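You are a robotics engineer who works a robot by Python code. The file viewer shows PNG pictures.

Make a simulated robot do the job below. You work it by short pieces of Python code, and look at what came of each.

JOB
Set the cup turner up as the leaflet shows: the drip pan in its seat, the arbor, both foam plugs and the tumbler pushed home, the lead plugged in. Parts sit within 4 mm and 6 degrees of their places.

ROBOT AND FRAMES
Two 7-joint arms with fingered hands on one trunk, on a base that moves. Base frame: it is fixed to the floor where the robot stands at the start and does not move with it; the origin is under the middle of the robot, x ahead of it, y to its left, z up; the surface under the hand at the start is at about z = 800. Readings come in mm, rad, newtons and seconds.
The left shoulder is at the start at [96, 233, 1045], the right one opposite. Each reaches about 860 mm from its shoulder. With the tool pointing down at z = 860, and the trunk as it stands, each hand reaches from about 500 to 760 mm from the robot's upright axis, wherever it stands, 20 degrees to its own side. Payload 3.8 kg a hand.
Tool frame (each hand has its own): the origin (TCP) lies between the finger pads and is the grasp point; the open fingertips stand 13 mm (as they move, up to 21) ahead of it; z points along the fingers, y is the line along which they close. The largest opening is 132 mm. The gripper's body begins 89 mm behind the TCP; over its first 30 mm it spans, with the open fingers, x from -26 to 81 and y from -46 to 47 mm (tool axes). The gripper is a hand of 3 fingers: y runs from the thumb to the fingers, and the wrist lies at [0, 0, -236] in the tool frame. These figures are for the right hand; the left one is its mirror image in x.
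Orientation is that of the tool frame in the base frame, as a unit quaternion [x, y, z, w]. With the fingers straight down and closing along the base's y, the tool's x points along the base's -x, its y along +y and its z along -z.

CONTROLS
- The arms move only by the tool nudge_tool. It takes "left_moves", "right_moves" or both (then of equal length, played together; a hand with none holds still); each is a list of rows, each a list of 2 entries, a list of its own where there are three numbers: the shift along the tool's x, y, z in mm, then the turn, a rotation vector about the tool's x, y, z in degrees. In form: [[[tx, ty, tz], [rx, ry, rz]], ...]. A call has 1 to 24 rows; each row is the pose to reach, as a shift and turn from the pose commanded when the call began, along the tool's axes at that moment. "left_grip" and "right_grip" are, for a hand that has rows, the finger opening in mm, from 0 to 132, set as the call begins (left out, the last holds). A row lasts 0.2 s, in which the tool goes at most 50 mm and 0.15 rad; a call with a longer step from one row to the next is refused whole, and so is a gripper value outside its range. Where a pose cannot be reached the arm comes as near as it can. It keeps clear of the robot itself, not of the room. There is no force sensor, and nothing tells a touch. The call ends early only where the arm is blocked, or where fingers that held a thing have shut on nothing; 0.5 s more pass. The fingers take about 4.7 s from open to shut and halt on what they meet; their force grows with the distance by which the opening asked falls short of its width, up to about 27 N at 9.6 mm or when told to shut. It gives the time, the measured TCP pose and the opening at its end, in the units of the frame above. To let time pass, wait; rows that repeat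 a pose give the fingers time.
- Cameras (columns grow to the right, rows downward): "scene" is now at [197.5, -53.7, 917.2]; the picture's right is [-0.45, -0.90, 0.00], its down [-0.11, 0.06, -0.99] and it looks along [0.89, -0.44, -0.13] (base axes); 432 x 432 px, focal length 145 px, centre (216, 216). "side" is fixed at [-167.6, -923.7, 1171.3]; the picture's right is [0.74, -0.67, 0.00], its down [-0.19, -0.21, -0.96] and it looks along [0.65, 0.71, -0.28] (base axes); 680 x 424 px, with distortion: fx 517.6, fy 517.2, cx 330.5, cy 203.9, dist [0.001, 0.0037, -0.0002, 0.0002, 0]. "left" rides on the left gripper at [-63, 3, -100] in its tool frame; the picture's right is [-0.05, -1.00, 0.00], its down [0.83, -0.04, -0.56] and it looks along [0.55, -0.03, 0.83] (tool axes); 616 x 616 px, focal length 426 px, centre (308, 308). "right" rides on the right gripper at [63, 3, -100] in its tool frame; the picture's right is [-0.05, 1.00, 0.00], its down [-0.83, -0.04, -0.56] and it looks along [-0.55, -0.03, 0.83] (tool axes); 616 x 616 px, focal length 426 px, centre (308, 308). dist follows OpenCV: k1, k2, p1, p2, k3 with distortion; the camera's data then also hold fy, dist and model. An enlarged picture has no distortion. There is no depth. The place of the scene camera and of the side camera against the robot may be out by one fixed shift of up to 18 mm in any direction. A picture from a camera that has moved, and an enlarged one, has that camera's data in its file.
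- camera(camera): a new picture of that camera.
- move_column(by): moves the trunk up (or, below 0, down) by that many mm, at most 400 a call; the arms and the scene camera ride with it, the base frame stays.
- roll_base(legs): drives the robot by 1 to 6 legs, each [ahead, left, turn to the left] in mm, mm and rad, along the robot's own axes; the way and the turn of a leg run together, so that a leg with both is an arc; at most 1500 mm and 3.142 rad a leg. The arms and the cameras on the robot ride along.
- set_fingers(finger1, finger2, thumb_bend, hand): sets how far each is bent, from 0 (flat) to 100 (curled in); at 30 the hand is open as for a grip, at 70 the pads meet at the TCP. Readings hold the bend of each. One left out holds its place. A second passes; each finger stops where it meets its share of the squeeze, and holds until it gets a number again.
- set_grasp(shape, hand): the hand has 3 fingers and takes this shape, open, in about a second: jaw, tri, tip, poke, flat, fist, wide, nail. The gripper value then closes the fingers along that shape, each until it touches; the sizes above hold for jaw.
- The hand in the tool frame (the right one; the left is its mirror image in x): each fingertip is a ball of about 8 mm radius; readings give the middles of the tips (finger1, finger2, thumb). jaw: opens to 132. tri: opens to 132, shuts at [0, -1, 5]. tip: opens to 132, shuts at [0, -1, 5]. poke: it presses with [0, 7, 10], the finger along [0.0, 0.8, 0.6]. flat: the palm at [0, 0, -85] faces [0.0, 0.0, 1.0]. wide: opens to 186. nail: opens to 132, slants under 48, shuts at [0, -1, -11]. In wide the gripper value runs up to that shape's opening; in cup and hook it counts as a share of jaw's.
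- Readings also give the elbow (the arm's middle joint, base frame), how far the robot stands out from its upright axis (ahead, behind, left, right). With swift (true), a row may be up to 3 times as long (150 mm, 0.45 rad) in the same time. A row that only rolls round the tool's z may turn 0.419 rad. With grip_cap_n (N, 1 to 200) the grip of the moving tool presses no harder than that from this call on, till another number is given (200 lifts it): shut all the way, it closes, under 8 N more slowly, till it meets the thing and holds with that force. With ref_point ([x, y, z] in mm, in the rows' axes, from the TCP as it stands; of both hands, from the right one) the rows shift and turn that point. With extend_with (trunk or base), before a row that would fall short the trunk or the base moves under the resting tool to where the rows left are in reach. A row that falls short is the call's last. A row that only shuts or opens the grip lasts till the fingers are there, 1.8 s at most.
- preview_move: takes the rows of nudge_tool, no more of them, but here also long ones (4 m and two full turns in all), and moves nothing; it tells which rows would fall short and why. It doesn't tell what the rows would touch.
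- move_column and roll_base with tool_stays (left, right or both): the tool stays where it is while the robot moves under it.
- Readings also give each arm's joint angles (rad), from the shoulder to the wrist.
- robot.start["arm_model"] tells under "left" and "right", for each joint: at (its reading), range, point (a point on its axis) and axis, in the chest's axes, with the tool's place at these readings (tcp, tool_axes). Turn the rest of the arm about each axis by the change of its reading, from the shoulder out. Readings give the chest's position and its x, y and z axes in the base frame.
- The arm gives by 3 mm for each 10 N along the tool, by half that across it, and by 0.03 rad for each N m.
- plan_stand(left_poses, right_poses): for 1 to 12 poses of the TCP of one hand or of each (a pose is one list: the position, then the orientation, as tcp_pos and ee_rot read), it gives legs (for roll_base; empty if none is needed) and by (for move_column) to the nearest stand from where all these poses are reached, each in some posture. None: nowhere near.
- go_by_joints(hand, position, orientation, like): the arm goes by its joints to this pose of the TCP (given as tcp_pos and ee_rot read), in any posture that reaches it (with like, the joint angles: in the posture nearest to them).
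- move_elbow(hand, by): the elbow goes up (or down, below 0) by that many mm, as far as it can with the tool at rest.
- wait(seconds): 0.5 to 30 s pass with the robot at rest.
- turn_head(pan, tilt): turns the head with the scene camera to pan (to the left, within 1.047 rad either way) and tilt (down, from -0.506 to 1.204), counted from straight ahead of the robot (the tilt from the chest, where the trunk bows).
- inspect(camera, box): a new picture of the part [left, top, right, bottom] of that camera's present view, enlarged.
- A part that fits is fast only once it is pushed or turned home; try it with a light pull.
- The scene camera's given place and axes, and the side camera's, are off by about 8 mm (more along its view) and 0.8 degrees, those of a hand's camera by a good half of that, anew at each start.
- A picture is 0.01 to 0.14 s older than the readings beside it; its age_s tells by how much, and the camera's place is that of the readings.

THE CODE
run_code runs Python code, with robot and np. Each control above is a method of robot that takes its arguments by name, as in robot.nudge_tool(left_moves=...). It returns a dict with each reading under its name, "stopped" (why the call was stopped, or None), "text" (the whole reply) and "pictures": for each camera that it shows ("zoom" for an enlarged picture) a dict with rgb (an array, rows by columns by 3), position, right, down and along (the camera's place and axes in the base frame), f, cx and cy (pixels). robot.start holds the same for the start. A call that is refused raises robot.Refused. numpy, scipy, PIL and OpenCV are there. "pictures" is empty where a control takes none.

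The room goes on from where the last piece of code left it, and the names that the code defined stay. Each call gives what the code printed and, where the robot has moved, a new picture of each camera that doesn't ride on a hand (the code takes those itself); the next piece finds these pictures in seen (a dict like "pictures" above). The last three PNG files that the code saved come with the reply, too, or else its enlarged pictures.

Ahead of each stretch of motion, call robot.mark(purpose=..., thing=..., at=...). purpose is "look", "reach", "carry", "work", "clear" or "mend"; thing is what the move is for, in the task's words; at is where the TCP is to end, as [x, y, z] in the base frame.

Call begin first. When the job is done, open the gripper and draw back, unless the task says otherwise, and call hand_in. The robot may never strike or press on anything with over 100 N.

Request:
begin()

```text
The code runs in /workdir/runs/start0.
clock: 0.0
left_tcp_pos: [433.9, -66.8, 987.4]
left_ee_rot: [0.001, 1.0, -0.001, 0.0]
left_gripper_width: 131.9
left_shape: jaw
left_bend: [30.0, 30.0, 30.0]
left_fingertips: [[-12.5, 74.2, 4.9], [12.0, 74.1, 4.7], [0.1, -75.6, 3.6]]
left_joint angles: [2.361, 0.569, -1.134, 1.545, -1.274, 1.81, -0.009]
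left_elbow: [402.4, 222.0, 1146.2]
right_tcp_pos: [407.1, -460.2, 1060.2]
right_ee_rot: [0.0, 1.0, 0.0, 0.0]
right_gripper_width: 132.0
right_shape: jaw
right_bend: [30.0, 30.0, 30.0]
right_fingertips: [[11.6, 74.3, 5.3], [-11.9, 74.0, 5.0], [0.8, -75.0, 4.3]]
right_joint angles: [0.705, 2.075, 0.25, 1.567, -1.075, 1.944, 1.883]
right_elbow: [141.4, -517.4, 1174.2]
trunk travel left (down, up): [-334.0, 148.0]
robot x, y, heading: [-1.9, -2.8, -0.001]
stands out: [522.0, 281.0, 304.0, 591.0]
chest position: [49.8, 0.7, 1032.1]
chest axes: [[0.8632, 0.0, -0.5049], [0.0, 1.0, 0.0], [0.5049, 0.0, 0.8632]]
head pan, tilt: [-0.461, 0.126]
at 0 s; pictures: scene, side
```

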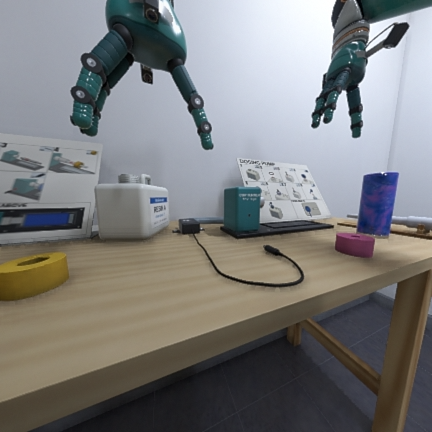

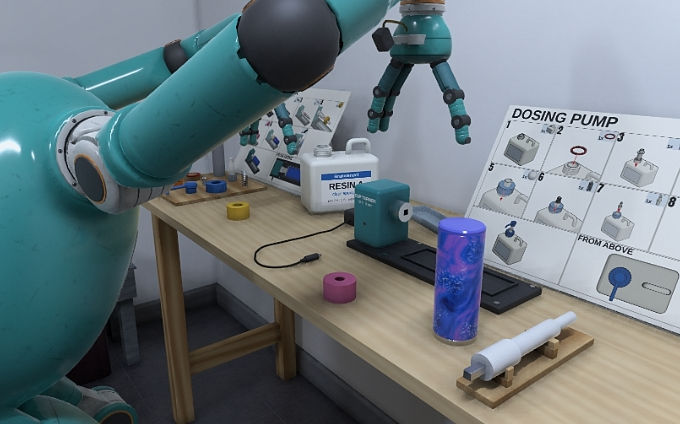

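```python
from PIL import Image
import json
def save(p,name,scale=1):
    im=Image.fromarray(np.asarray(p['rgb']).astype(np.uint8))
    if scale!=1: im=im.resize((int(im.width*scale),int(im.height*scale)),Image.LANCZOS)
    im.save(name)
print(robot.start.keys())
for k,p in robot.start['pictures'].items():
    print(k,{a:b for a,b in p.items() if a!='rgb'})
print(json.dumps(robot.start['arm_model']))
L0=robot.camera(camera='left')['pictures']['left']
R0=robot.camera(camera='right')['pictures']['right']
save(L0,'l.png');save(R0,'r.png')
for p in (L0,R0): print({a:b for a,b in p.items() if a!='rgb'})
```

```text
dict_keys(['stopped', 'text', 'clock', 'left_tcp_pos', 'left_ee_rot', 'left_gripper_width', 'left_shape', 'left_bend', 'left_fingertips', 'left_joint angles', 'left_elbow', 'right_tcp_pos', 'right_ee_rot', 'right_gripper_width', 'right_shape', 'right_bend', 'right_fingertips', 'right_joint angles', 'right_elbow', 'trunk travel left (down, up)', 'robot x, y, heading', 'stands out', 'chest position', 'chest axes', 'head pan, tilt', 'pictures', 'arm_model'])
scene {'position': array([197.5, -53.7, 917.2]), 'right': array([-0.445 , -0.8955,  0.    ]), 'down': array([-0.1128,  0.056 , -0.992 ]), 'along': array([ 0.8884, -0.4414, -0.126 ]), 'f': 144.8, 'cx': 216.0, 'cy': 216.0, 'age_s': 0.042}
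right {'position': array([ 345.5, -457.6, 1159.7]), 'right': array([5.210e-02, 9.986e-01, 1.000e-04]), 'down': array([ 0.83  , -0.0433,  0.5562]), 'along': array([ 0.5554, -0.0289, -0.8311]), 'f': 425.8, 'cx': 308.0, 'cy': 308.0, 'age_s': 0.041}
left {'position': array([ 496.2,  -62.6, 1087.1]), 'right': array([ 0.0518, -0.9986, -0.0021]), 'down': array([-0.8309, -0.0443,  0.5547]), 'along': array([-0.5541, -0.027 , -0.832 ]), 'f': 425.8, 'cx': 308.0, 'cy': 308.0, 'age_s': 0.021}
side {'position': array([-167.6, -923.7, 1171.3]), 'right': array([ 0.7389, -0.6738,  0.    ]), 'down': array([-0.1872, -0.2053, -0.9606]), 'along': array([ 0.6473,  0.7098, -0.2779]), 'f': 517.6, 'cx': 330.5, 'cy': 203.9, 'fy': 517.2, 'dist': array([ 0.001 ,  0.0037, -0.0002,  0.0002,  0.    ]), 'model': 'radial', 'age_s': 0.058}
{"left": {"at": [2.36073, 0.5695, -1.13516, 1.54531, -1.27409, 1.80938, -0.00803], "range": [[-1.15192, 2.96706], [-0.40143, 2.56563], [-2.56563, 2.56563], [0.03491, 2.51327], [-2.86234, 2.86234], [-2.00713, 2.00713], [-3.00197, 3.00197]], "point": [[20.0, 173.9, 0.0], [34.4, 232.6, 33.3], [100.0, 237.6, 104.2], [249.3, 220.6, 275.2], [258.7, 130.3, 316.5], [236.0, -66.3, 358.6], [263.7, -66.3, 311.1]], "axis": [[0.0, -0.9553, -0.2955], [-0.7103, -0.208, 0.6725], [-0.6785, -0.0521, -0.7327], [0.723, -0.2236, -0.6536], [0.1125, 0.9717, -0.208], [0.8632, 0.0081, 0.5048], [-0.5048, 0.0, 0.8632]], "slides": [false, false, false, false, false, false, false], "tcp": [355.3, -66.3, 154.6], "tool_axes": [[-0.8632, 0.0, -0.5048], [0.0, 1.0, 0.0], [0.5048, 0.0, -0.8632]]}, "right": {"at": [0.70476, 2.0752, 0.25045, 1.56765, -1.07547, 1.94447, 1.88251], "range": [[-1.15192, 2.96706], [-0.40143, 2.56563], [-2.56563, 2.56563], [0.03491, 2.51327], [-2.86234, 2.86234], [-2.00713, 2.00713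], [-3.00197, 3.00197]], "point": [[20.0, -173.9, 0.0], [33.2, -241.5, 4.6], [20.5, -327.5, 46.9], [8.0, -519.8, 168.1], [59.3, -519.0, 253.6], [176.8, -461.2, 407.9], [204.6, -461.2, 360.4]], "axis": [[0.0, -0.9553, 0.2955], [-0.7618, -0.1914, -0.6189], [-0.1315, -0.8897, 0.4371], [-0.8033, 0.3541, 0.4789], [0.5805, 0.2854, 0.7626], [-0.2646, 0.9519, -0.1549], [0.5051, 0.0, -0.8631]], "slides": [false, false, false, false, false, false, false], "tcp": [296.2, -461.2, 203.9], "tool_axes": [[-0.8631, 0.0002, -0.5051], [0.0002, 1.0, 0.0001], [0.5051, 0.0, -0.8631]]}}
{'position': array([ 496.2,  -62.6, 1087.1]), 'right': array([ 0.0518, -0.9986, -0.0021]), 'down': array([-0.8309, -0.0443,  0.5547]), 'along': array([-0.5541, -0.027 , -0.832 ]), 'f': 425.8, 'cx': 308.0, 'cy': 308.0, 'age_s': 0.021}
{'position': array([ 345.5, -457.6, 1159.7]), 'right': array([5.210e-02, 9.986e-01, 1.000e-04]), 'down': array([ 0.83  , -0.0433,  0.5562]), 'along': array([ 0.5554, -0.0289, -0.8311]), 'f': 425.8, 'cx': 308.0, 'cy': 308.0, 'age_s': 0.041}
at 0 s; pictures: l.png, r.png
```

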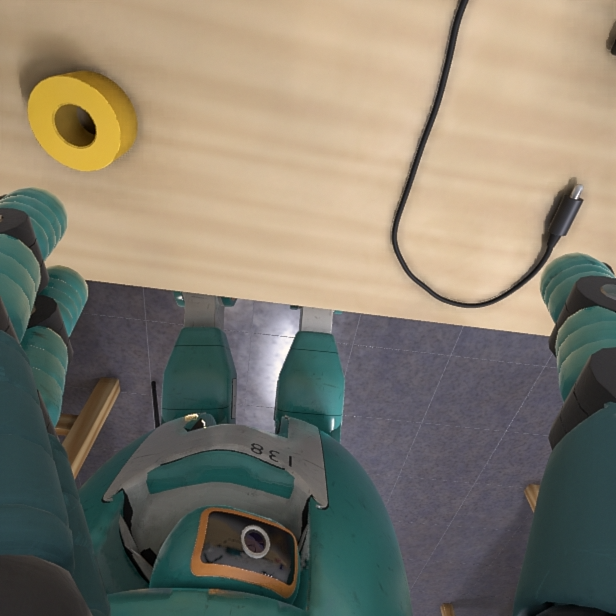

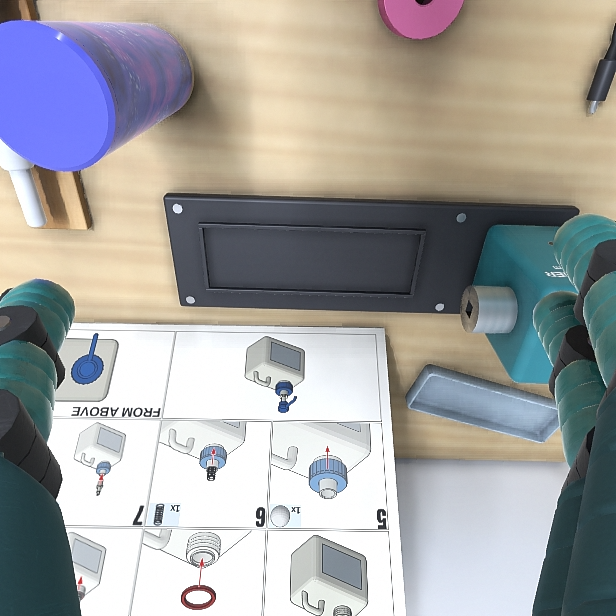

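```python
def zoom(cam,box,name,scale=1):
    p=robot.inspect(camera=cam,box=list(box))['pictures']['zoom']
    save(p,name,scale); return p
z=zoom('scene',[0,125,120,245],'a.png'); print(z['rgb'].shape,{a:b for a,b in z.items() if a!='rgb'})
z=zoom('side',[230,80,360,210],'b.png')
z=zoom('side',[320,160,480,290],'c.png')
```

```text
(432, 432, 3) {'position': array([197.5, -53.7, 917.2]), 'right': array([-0.445 , -0.8955,  0.    ]), 'down': array([-0.1128,  0.056 , -0.992 ]), 'along': array([ 0.8884, -0.4414, -0.126 ]), 'f': 521.2, 'cx': 777.6, 'cy': 327.6, 'age_s': 0.042}
at 0 s; pictures: a.png, b.png, c.png
```

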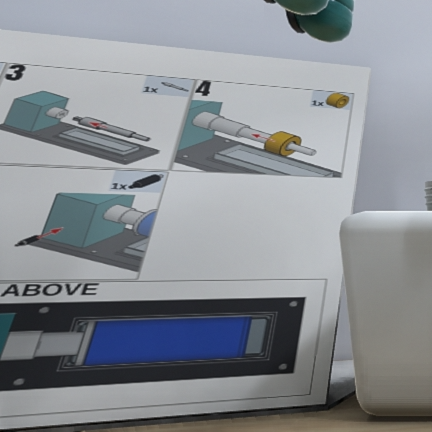

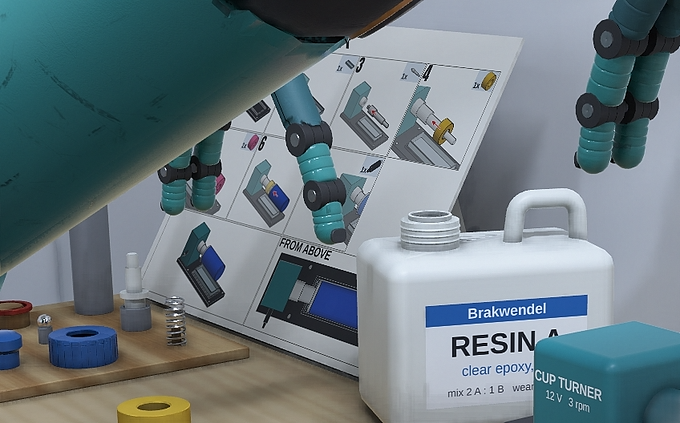

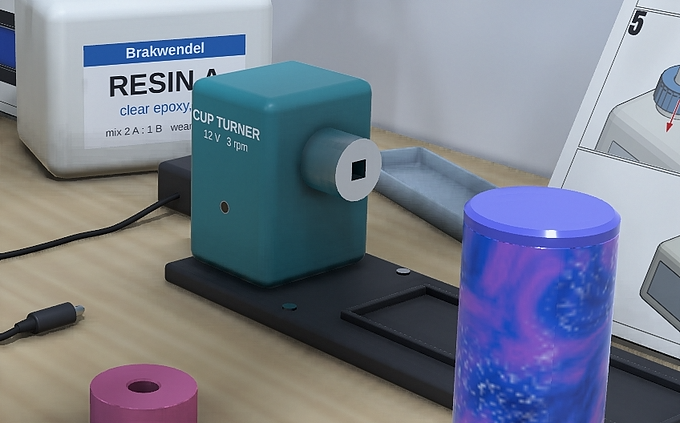

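```python
robot.mark(purpose='look',thing='leaflet',at=[433.9,-66.8,987.4])
r=robot.turn_head(pan=0.45,tilt=0.126)
print(r['text'])
S1=robot.camera(camera='scene')['pictures']['scene']
save(S1,'a.png',2)
```

```text
clock: 1.6
left_tcp_pos: [433.9, -66.8, 987.4]
left_ee_rot: [0.001, 1.0, -0.001, 0.0]
left_gripper_width: 131.9
left_shape: jaw
left_bend: [30.0, 30.0, 30.0]
left_fingertips: [[-12.5, 74.2, 4.9], [12.0, 74.1, 4.7], [0.1, -75.6, 3.6]]
left_joint angles: [2.361, 0.569, -1.134, 1.545, -1.274, 1.81, -0.009]
left_elbow: [402.4, 222.0, 1146.2]
right_tcp_pos: [407.1, -460.2, 1060.2]
right_ee_rot: [0.0, 1.0, 0.0, 0.0]
right_gripper_width: 132.0
right_shape: jaw
right_bend: [30.0, 30.0, 30.0]
right_fingertips: [[11.6, 74.3, 5.3], [-11.9, 74.0, 5.0], [0.8, -75.0, 4.3]]
right_joint angles: [0.705, 2.075, 0.25, 1.567, -1.075, 1.944, 1.883]
right_elbow: [141.4, -517.4, 1174.2]
trunk travel left (down, up): [-334.0, 148.0]
robot x, y, heading: [-1.9, -2.8, -0.001]
stands out: [522.0, 281.0, 304.0, 591.0]
chest position: [49.8, 0.7, 1032.1]
chest axes: [[0.8632, 0.0, -0.5049], [0.0, 1.0, 0.0], [0.5049, 0.0, 0.8632]]
head pan, tilt: [0.45, 0.126]
at 2 s; pictures: scene, side, a.png
```

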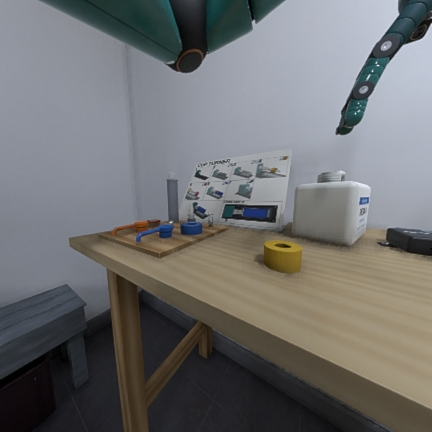

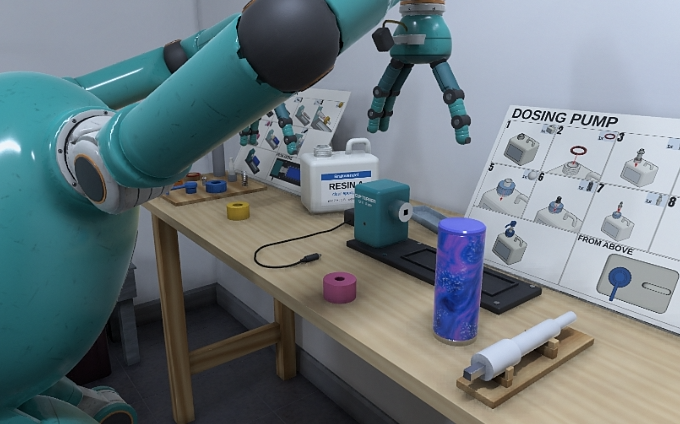

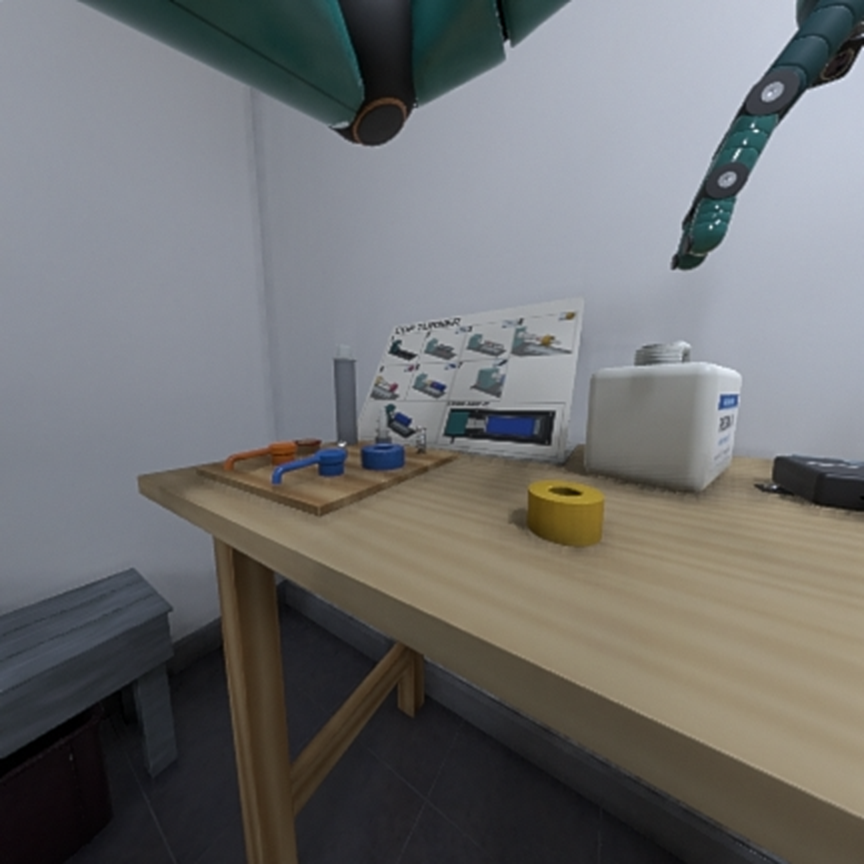

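```python
z=zoom('scene',[178,140,298,240],'a.png',2);print(z['rgb'].shape)
z=zoom('scene',[180,155,245,220],'b.png',2)
z=zoom('scene',[222,150,294,222],'c.png',2)
```

```text
(432, 432, 3)
at 2 s; pictures: a.png, b.png, c.png
```

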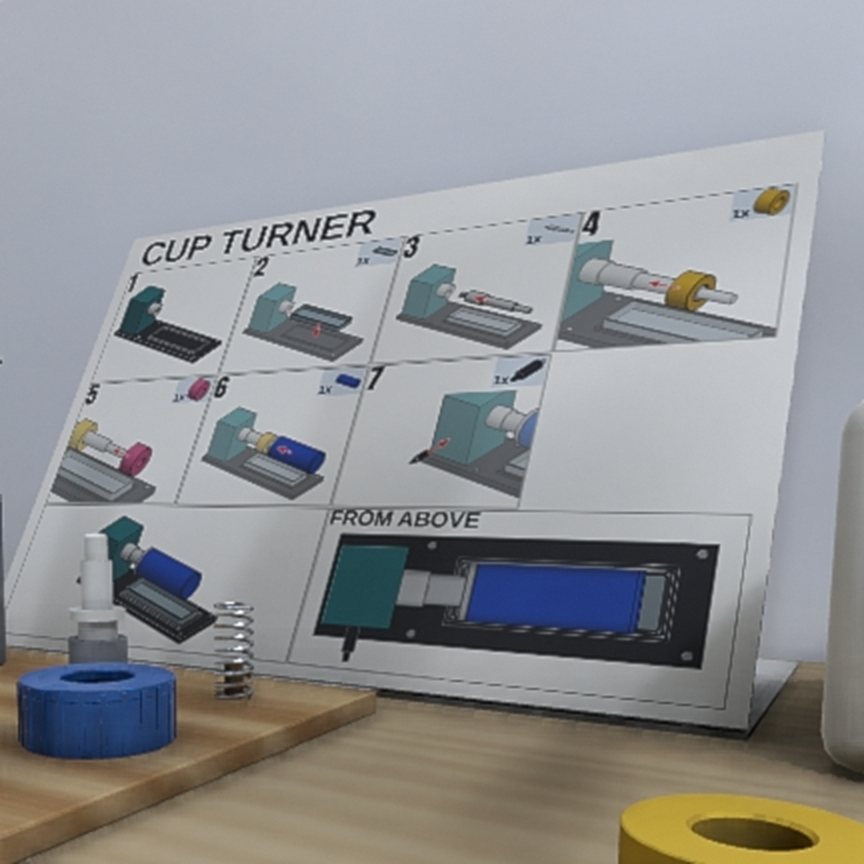

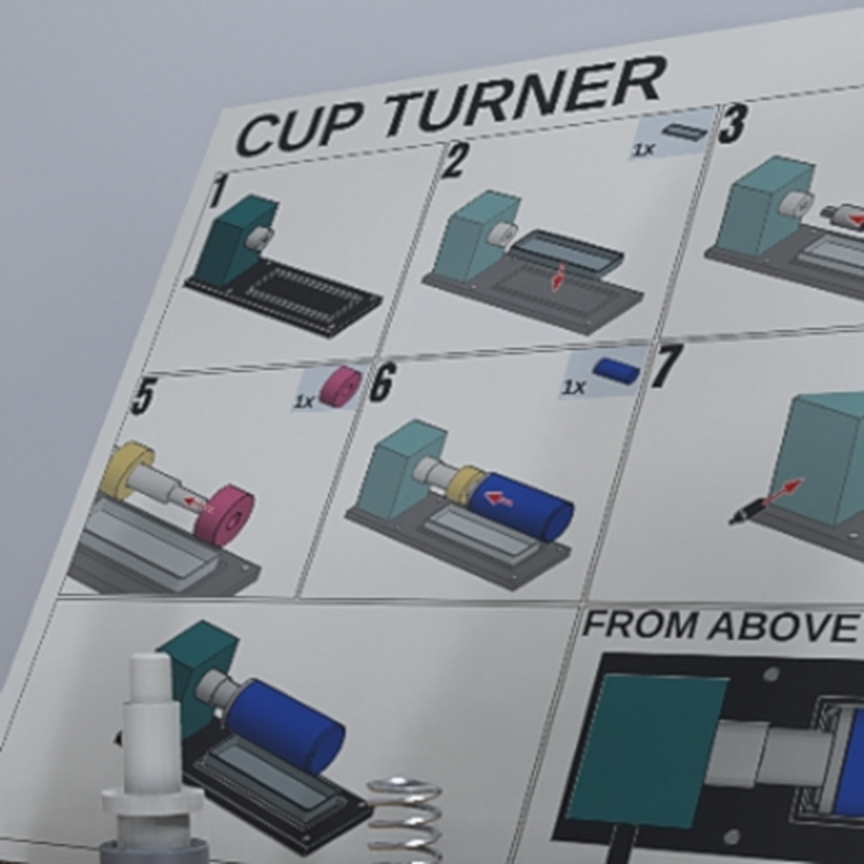

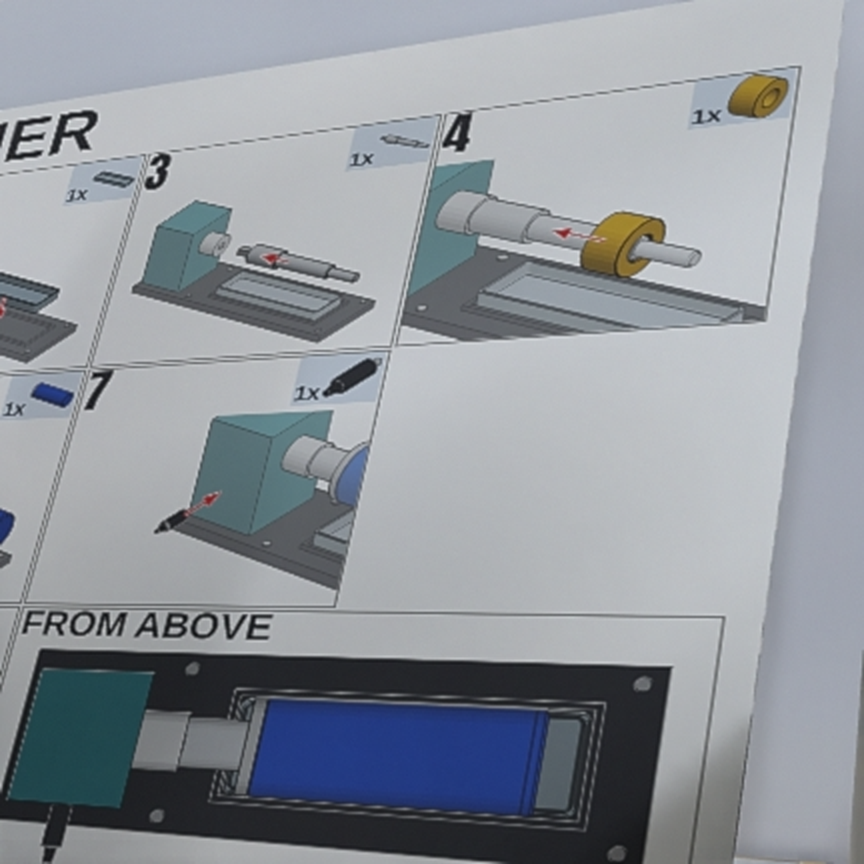

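```python
ZY=zoom('scene',[255,230,311,286],'a.png',2)
ZL=zoom('scene',[220,185,285,235],'b.png',2)
robot.mark(purpose='look',thing='cup turner',at=[407.1,-460.2,1060.2])
r=robot.turn_head(pan=-0.85,tilt=0.126)
S2=robot.camera(camera='scene')['pictures']['scene']
save(S2,'c.png',2)
print({a:b for a,b in S2.items() if a!='rgb'})
```

```text
{'position': array([188.9, -68.3, 917.2]), 'right': array([-0.566 , -0.8244,  0.    ]), 'down': array([-0.1039,  0.0713, -0.992 ]), 'along': array([ 0.8178, -0.5615, -0.126 ]), 'f': 144.8, 'cx': 216.0, 'cy': 216.0, 'age_s': 0.027}
at 3 s; pictures: scene, side, a.png, b.png, c.png
```

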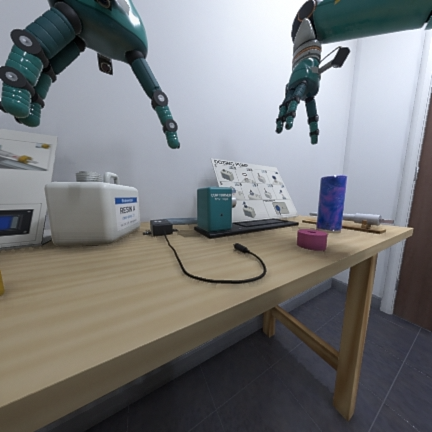

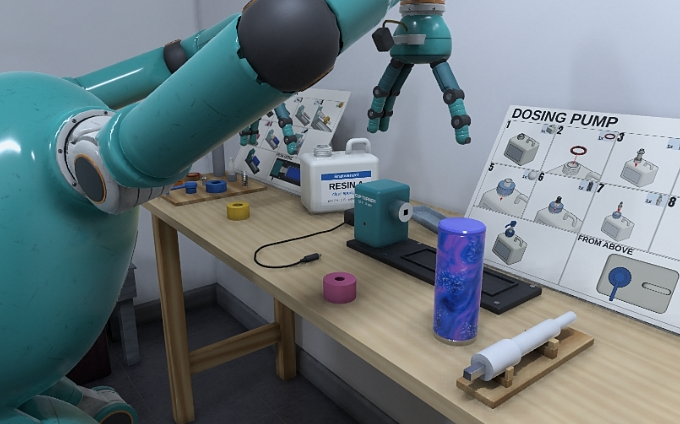

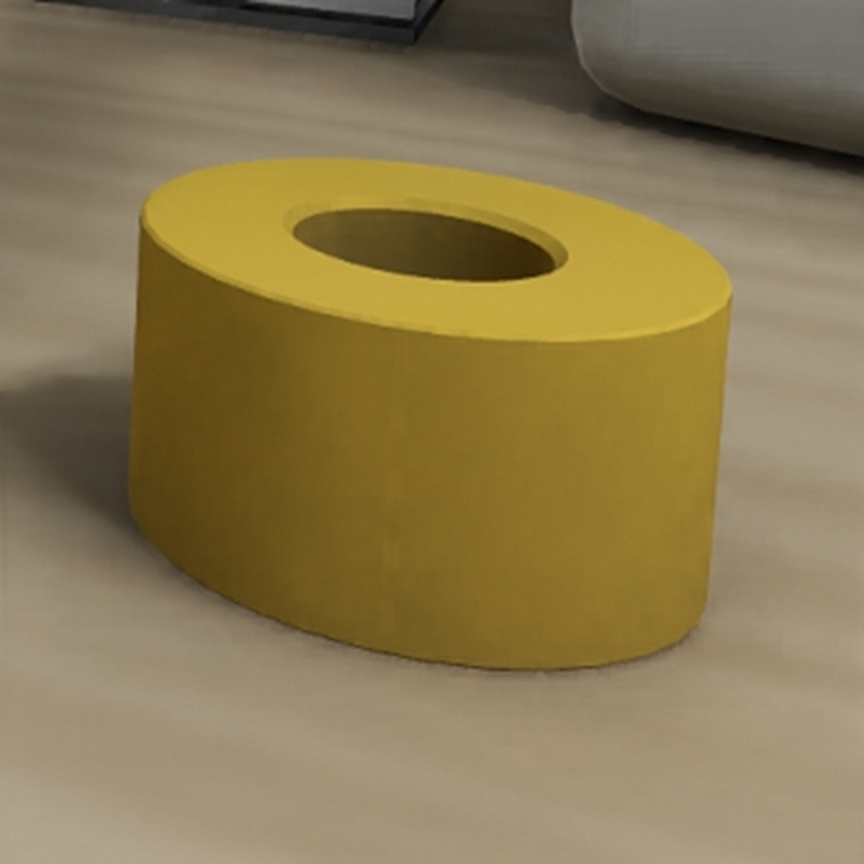

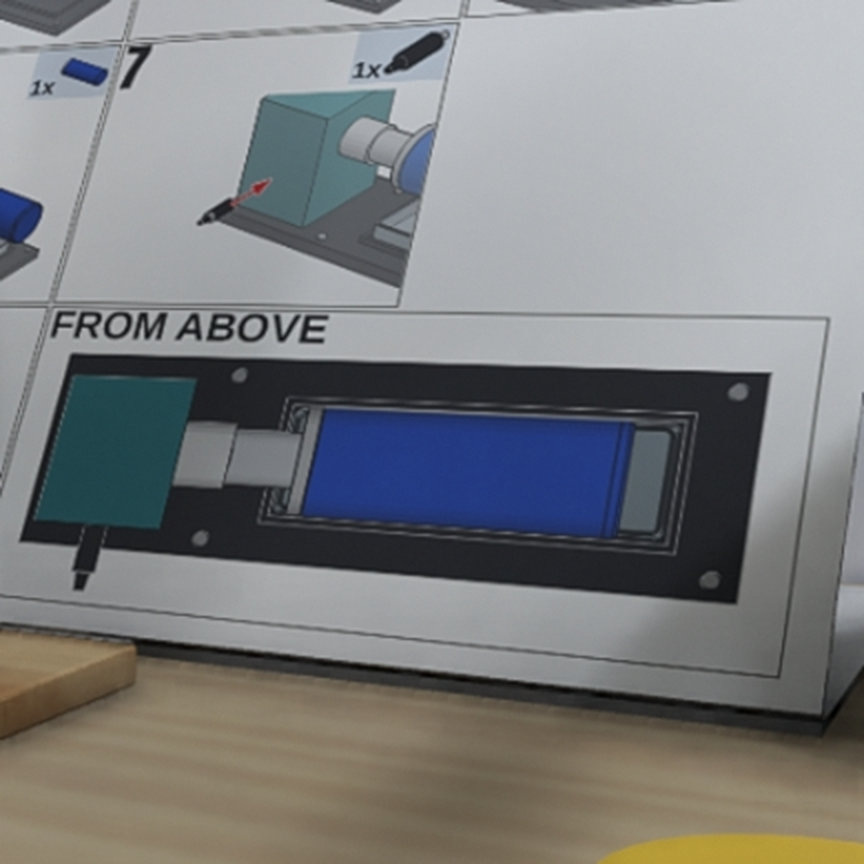

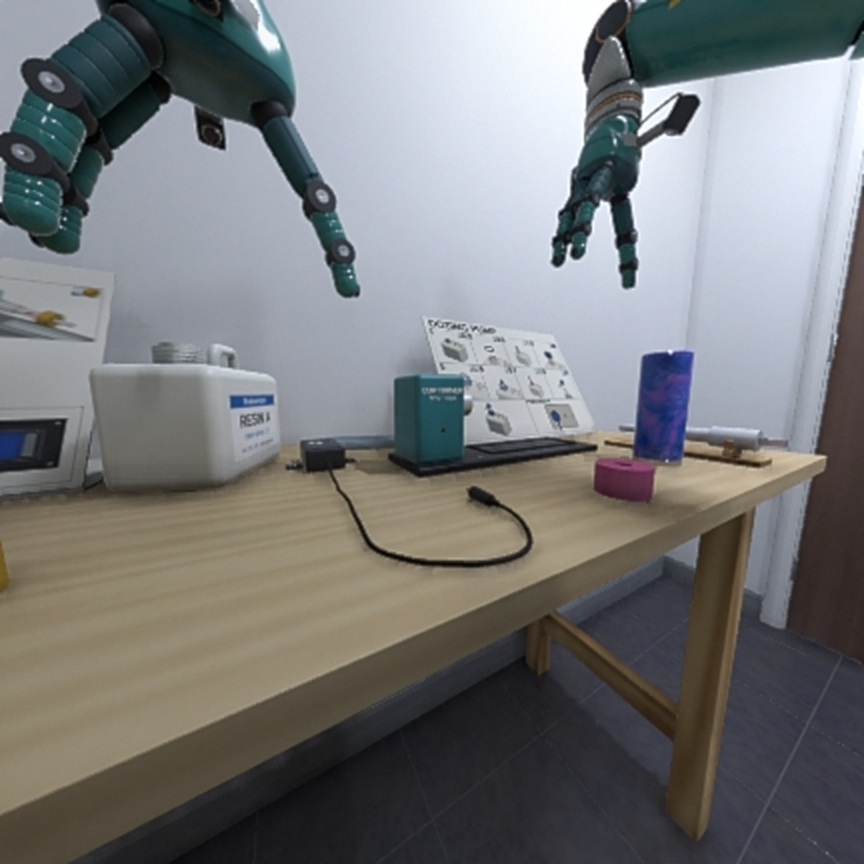

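```python
from scipy.spatial.transform import Rotation as Rot
from scipy.optimize import least_squares
import cv2
np.set_printoptions(precision=3,suppress=True)
def meta(p): return {a:b for a,b in p.items() if a!='rgb'}
def ray(p,u,v):
    d=np.array(p['along'])+np.array(p['right'])*(u-p['cx'])/p['f']+np.array(p['down'])*(v-p['cy'])/p.get('fy',p['f'])
    return np.array(p['position'],float),d/np.linalg.norm(d)
def onz(p,u,v,z):
    o,d=ray(p,u,v); return o+d*(z-o[2])/d[2]
def proj(p,X):
    d=np.asarray(X,float)-p['position']; z=d@p['along']
    return np.stack([p['cx']+p['f']*(d@p['right'])/z,p['cy']+p.get('fy',p['f'])*(d@p['down'])/z],-1)
def tri(*obs):
    A=np.zeros((3,3));b=np.zeros(3);rs=[ray(*o) for o in obs]
    for o,d in rs:
        M=np.eye(3)-np.outer(d,d);A+=M;b+=M@o
    X=np.linalg.solve(A,b)
    return X,[round(float(np.linalg.norm(np.cross(X-o,d))),1) for o,d in rs]
r=robot.camera(camera='scene');print(r['text'])
S2b=r['pictures']['scene'];print(meta(S2b))
RA=zoom('right',[380,170,616,406],'a.png',1.5);print(meta(RA),RA['rgb'].shape)
RB=zoom('right',[150,170,310,330],'b.png',1.5)
RC=zoom('right',[395,315,575,495],'c.png',1.5)
```

```text
taken
{'position': array([188.9, -68.3, 917.2]), 'right': array([-0.566, -0.824,  0.   ]), 'down': array([-0.104,  0.071, -0.992]), 'along': array([ 0.818, -0.561, -0.126]), 'f': 144.8, 'cx': 216.0, 'cy': 216.0, 'age_s': 0.027}
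{'position': array([ 345.5, -457.6, 1159.7]), 'right': array([0.052, 0.999, 0.   ]), 'down': array([ 0.83 , -0.043,  0.556]), 'along': array([ 0.555, -0.029, -0.831]), 'f': 1111.3, 'cx': -187.9, 'cy': 360.2, 'age_s': 0.027} (616, 616, 3)
at 3 s; pictures: a.png, b.png, c.png
```

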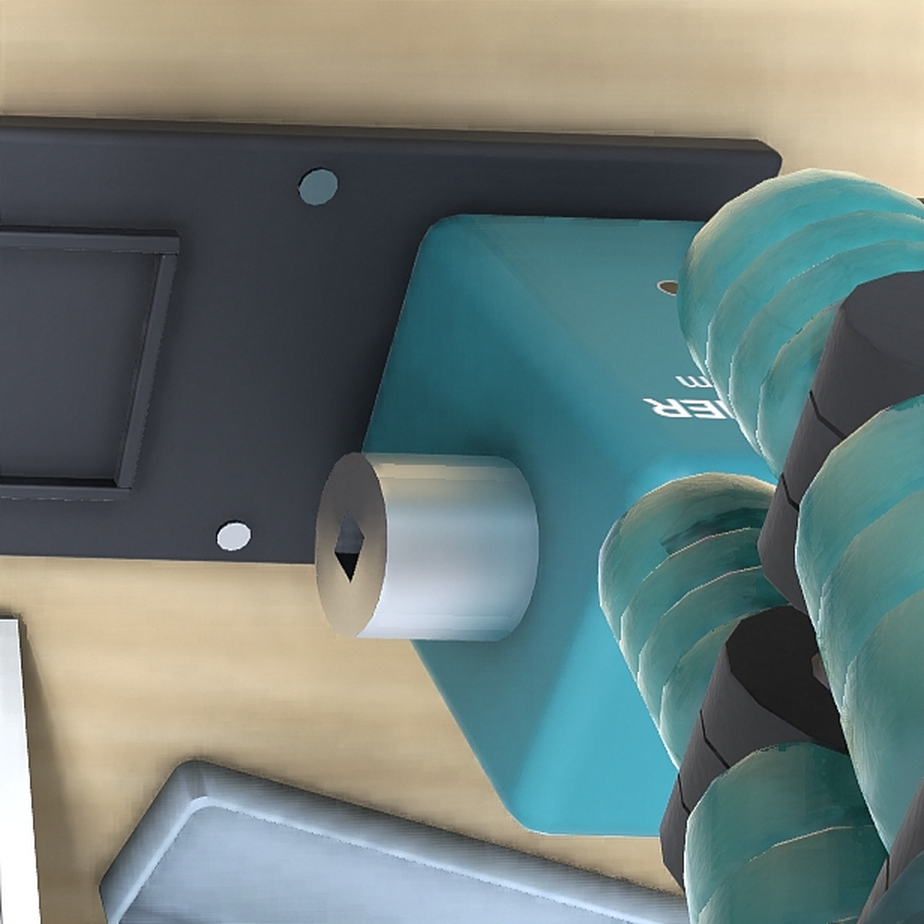

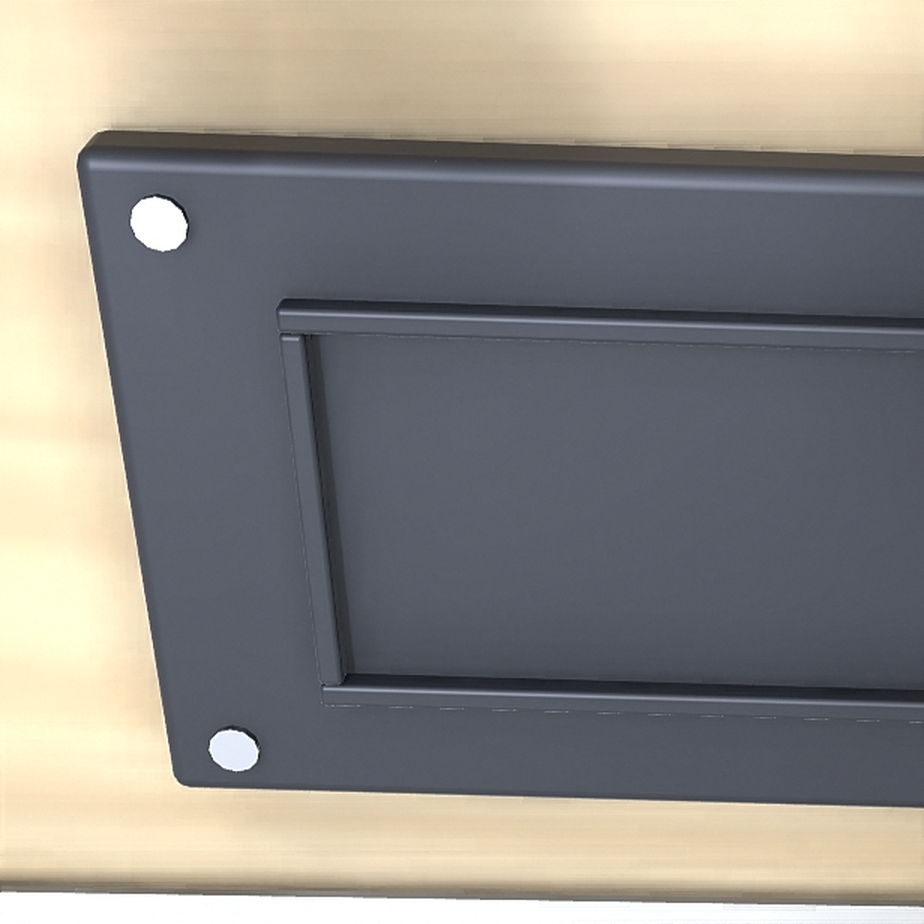

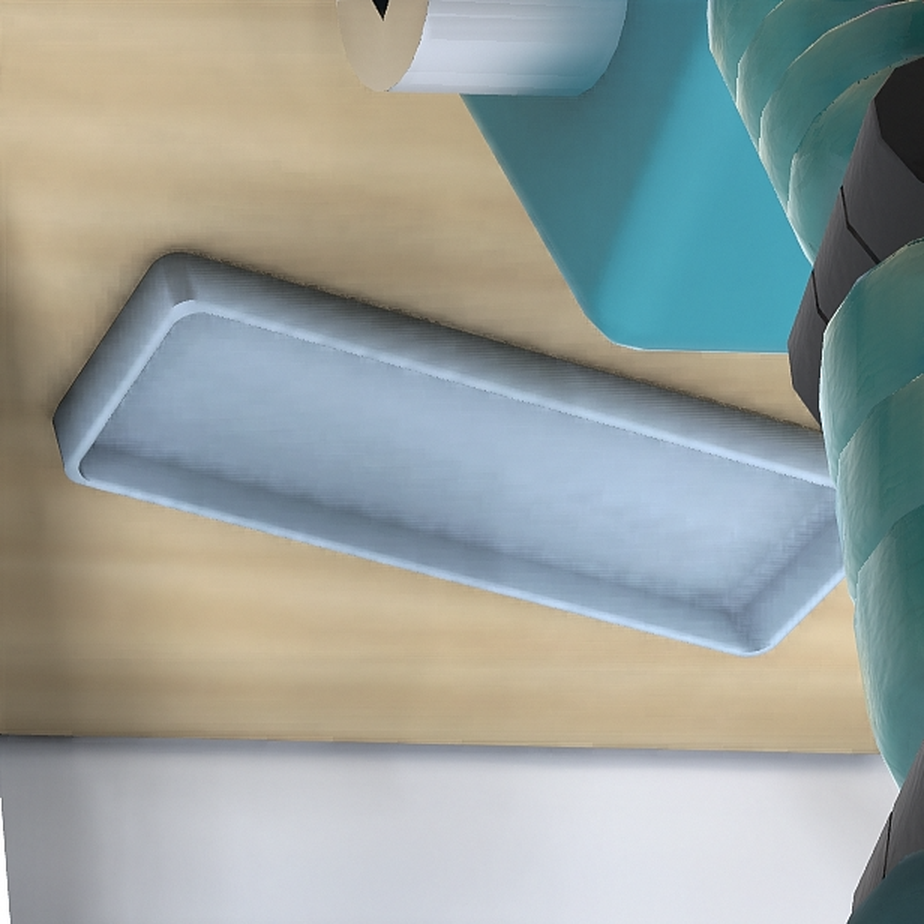

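```python
DA=zoom('side',[440,295,610,410],'a.png',1.5);print(meta(DA),DA['rgb'].shape)
DB=zoom('side',[335,170,475,270],'b.png',1.5)
DC=zoom('side',[380,205,600,355],'c.png',1.5)
```

```text
{'position': array([-167.6, -923.7, 1171.3]), 'right': array([ 0.739, -0.674,  0.   ]), 'down': array([-0.187, -0.205, -0.961]), 'along': array([ 0.647,  0.71 , -0.278]), 'f': 1904.9, 'cx': -375.3, 'cy': -335.6, 'age_s': 0.044} (423, 680, 3)
at 3 s; pictures: a.png, b.png, c.png
```

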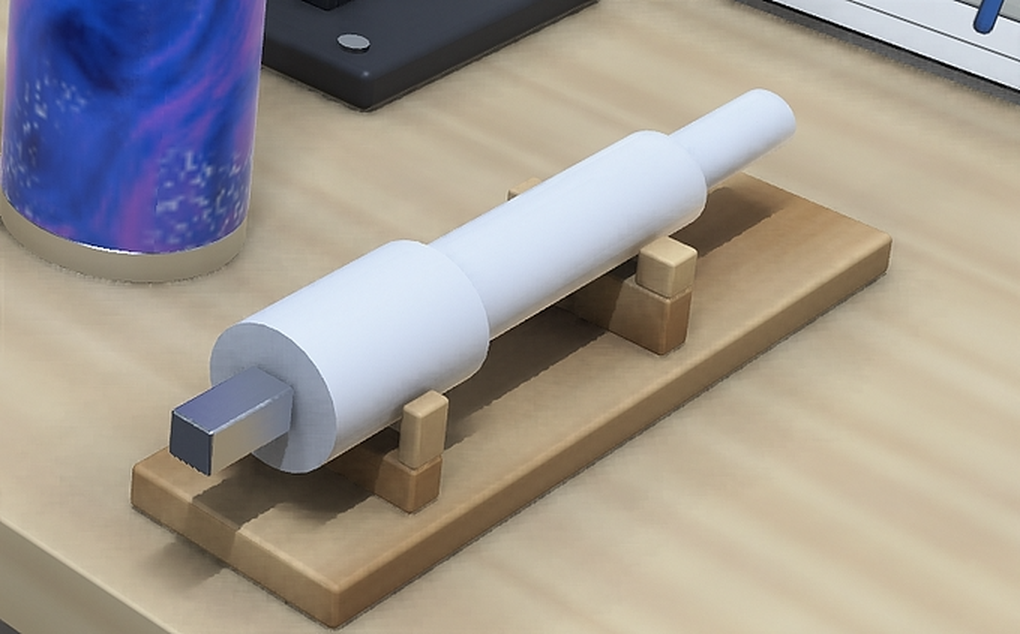

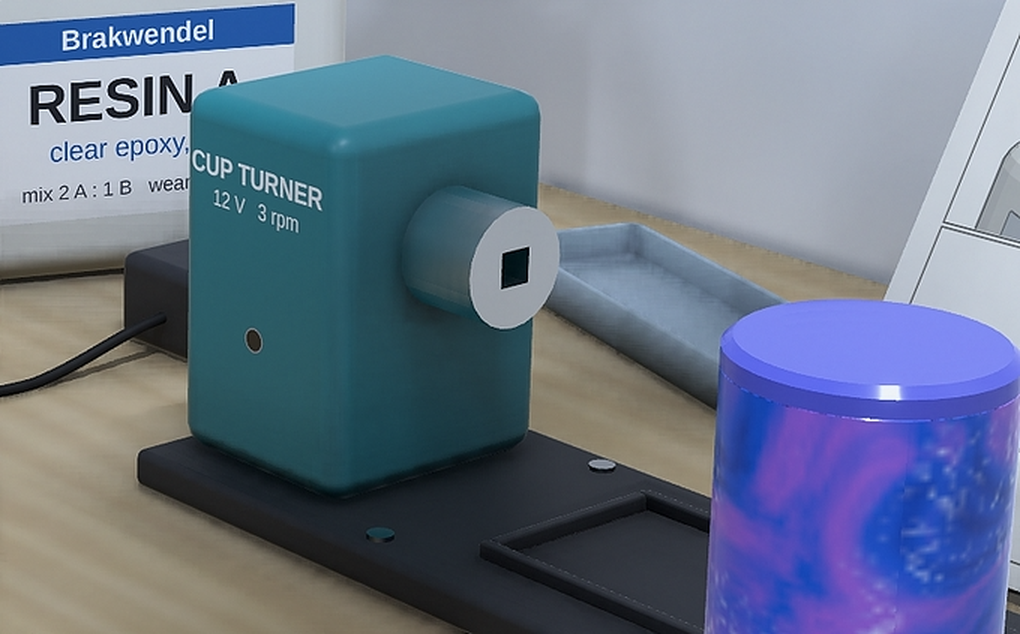

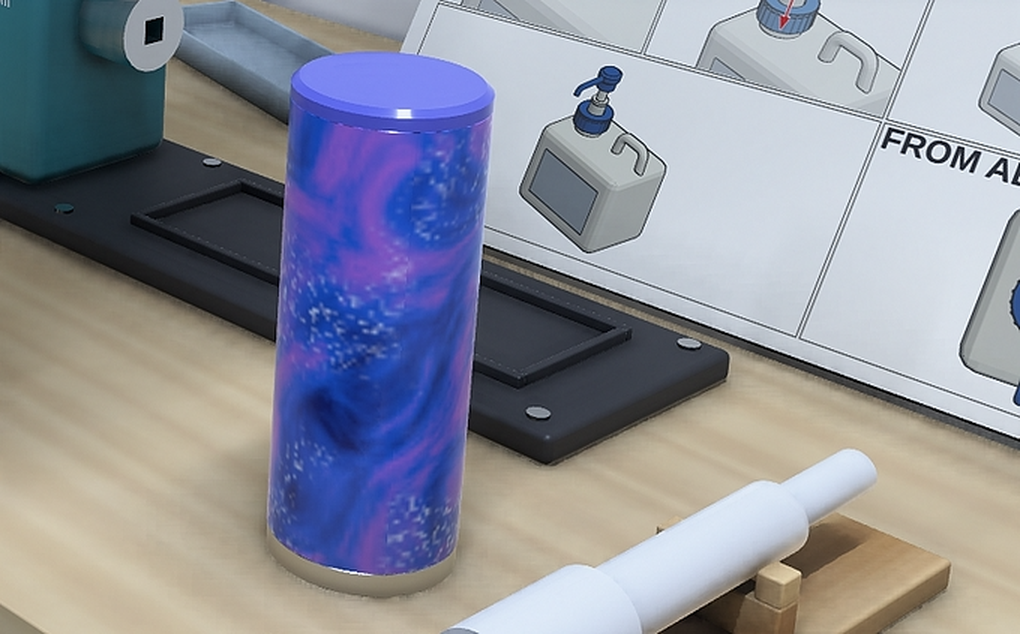

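```python
SA=zoom('scene',[185,180,260,255],'d.png',2)
SB=zoom('scene',[290,165,390,265],'e.png',2)
LA=zoom('left',[516,165,616,265],'f.png',1.5)
```

```text
at 3 s; pictures: d.png, e.png, f.png
```

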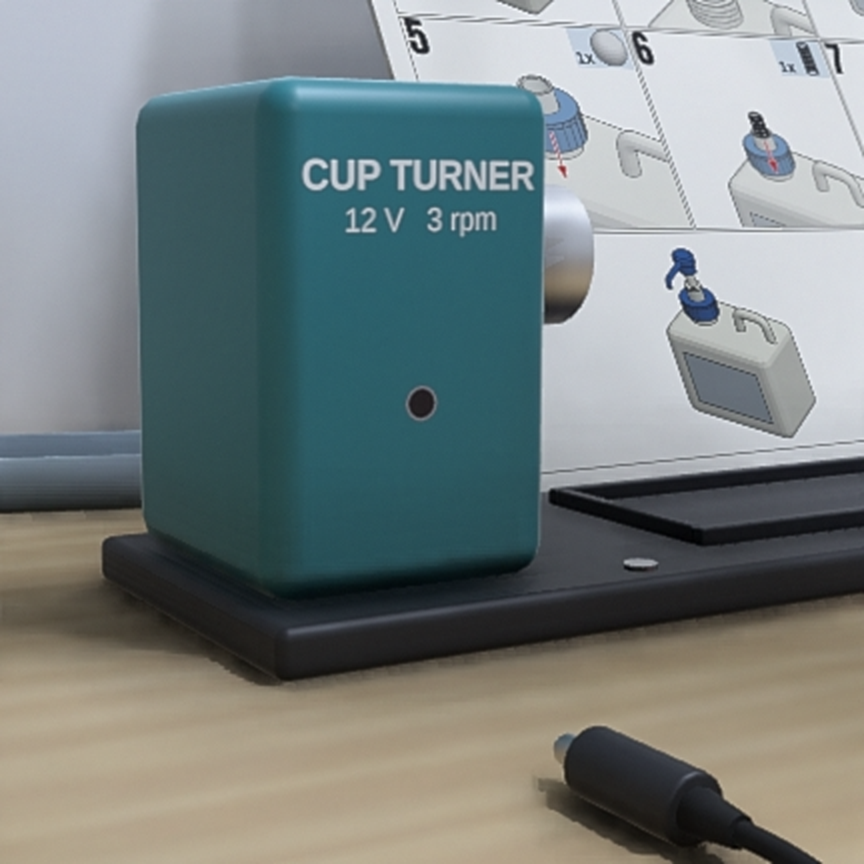

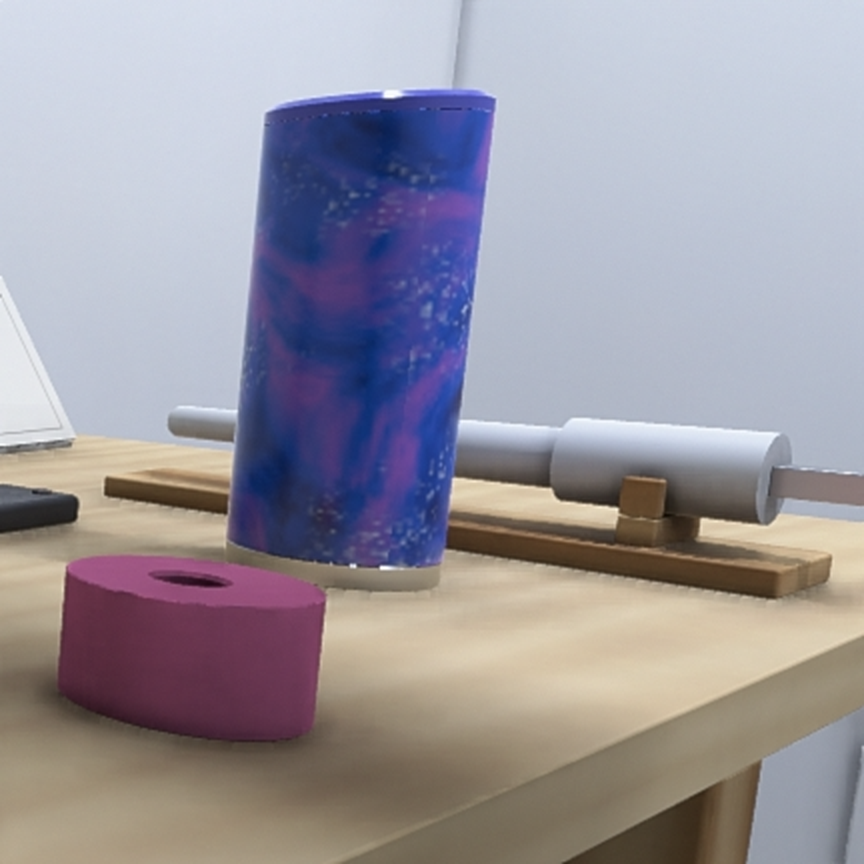

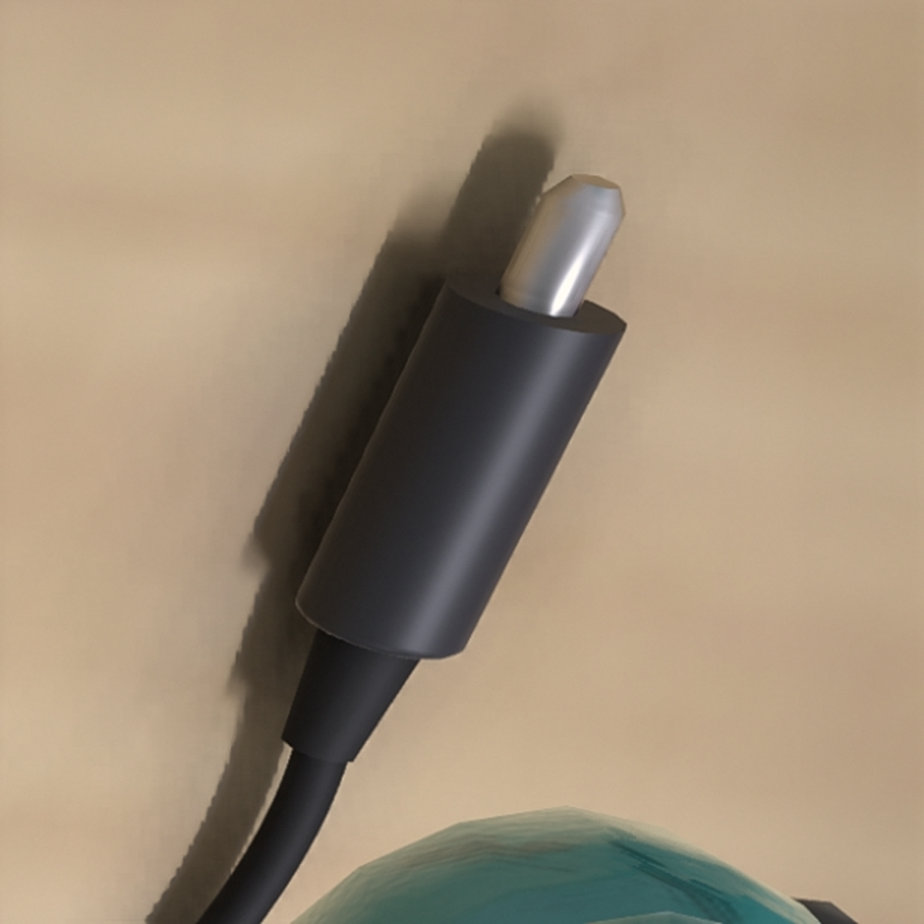

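```python
def O(p,u,v,s): return (p,u/s,v/s)
print('hub',tri(O(RA,350,546,1.5),O(DB,515,267.5,1.5)))
print('jack',tri(O(RA,670,288,1.5),O(DB,254,340,1.5),O(SA,421,403,2)), tri(O(RA,670,288,1.5),O(DB,254,340,1.5)),tri(O(RA,670,288,1.5),O(SA,421,403,2)))
print('s1',tri(O(RA,318,187,1.5),O(DB,380,534,1.5),O(SA,641,563,2)))
print('s2',tri(O(RA,234,536,1.5),O(DB,602,465,1.5)))
print('s3',tri(O(RB,159,223,1.5),O(DC,538,412,1.5)))
print('s4',tri(O(RB,234,750,1.5),O(DC,689,343,1.5)))
print('plugtip',tri(O(LA,594,183,1.5),O(SA,561,745,2),(R0,591,113)))
for n,(u,v) in dict(a=(175,252),b=(52,420)).items(): print('pan bottom',onz(*O(RC,u,v,1.5),800))
for n,(u,v) in dict(a=(183,297),b=(66,480),c=(757,660)).items(): print('pan top',onz(*O(RC,u,v,1.5),820))
print('pan corner',tri(O(RC,752,654,1.5),O(DB,636,223,1.5)))
print('table back',onz(*O(RC,10,736,1.5),800),onz(*O(RC,870,752,1.5),800))
print('table front',onz(L0,90,279,800),onz(L0,550,335,800))
print('yellow',tri((L0,75,124),O(ZY,428,240,2)))
print('pink',tri((seen['side'],340,278.5),O(SB,192,579,2)),onz(R0,423,-3,830))
print('tumb top',tri(O(DC,392,80,1.5),O(SB,382,100,2),(R0,43,94)))
print('arbor tip',tri(O(DA,776,112,1.5),O(SB,172,421,2),(R0,35,224)))
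print('arbor shoulder',tri(O(DA,272,398,1.5),O(SB,777,479,2)))
print('arbor tang',onz(*O(DA,191,442,1.5),843))
print('leaflet',onz(R0,385,326,800),onz(R0,75,323,800),tri((seen['side'],510,105),(S2,211,158)))
print('motor top',tri(O(DB,345,128,1.5),O(SA,538,88,2)))
```

```text
hub (array([ 533.254, -349.877,  895.882]), [5.1, 5.1])
jack (array([ 490.076, -290.896,  872.23 ]), [4.8, 4.2, 1.4]) (array([ 494.092, -286.584,  868.536]), [4.0, 4.0]) (array([ 487.229, -288.536,  874.053]), [2.0, 2.0])
s1 (array([ 481.574, -347.972,  830.888]), [7.6, 5.1, 4.4])
s2 (array([ 579.902, -348.091,  823.339]), [5.6, 5.6])
s3 (array([ 471.359, -576.397,  820.551]), [5.1, 5.1])
s4 (array([ 562.517, -584.676,  819.747]), [5.4, 5.4])
plugtip (array([ 411.916, -252.559,  815.579]), [11.4, 12.1, 2.1])
pan bottom [ 668.069 -339.233  800.   ]
pan bottom [ 717.973 -362.099  800.   ]
pan top [ 662.673 -342.841  820.   ]
pan top [ 716.161 -362.914  820.   ]
pan top [ 786.184 -194.144  820.   ]
pan corner (array([ 778.617, -206.012,  828.91 ]), [6.3, 6.3])
table back [ 832.615 -364.423  800.   ] [ 850.92  -139.864  800.   ]
table front [323.012  98.442 800.   ] [ 288.49  -277.508  800.   ]
yellow (array([445.117,  56.726, 842.858]), [3.2, 3.2])
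pink (array([ 322.17 , -406.463,  846.763]), [2.3, 2.3]) [ 335.707 -385.008  830.   ]
tumb top (array([ 357.002, -577.48 ,  970.508]), [8.4, 13.0, 13.2])
arbor tip (array([ 456.743, -687.761,  851.199]), [6.5, 12.0, 13.8])
arbor shoulder (array([ 262.597, -682.657,  855.864]), [3.8, 3.8])
arbor tang [ 262.431 -667.95   843.   ]
leaflet [ 612.706 -390.854  800.   ] [ 591.988 -713.278  800.   ] (array([ 742.212, -422.962, 1083.961]), [4.2, 4.2])
motor top (array([ 491.431, -327.772,  942.318]), [1.6, 1.6])
at 3 s; pictures: none, as the robot has not moved
```

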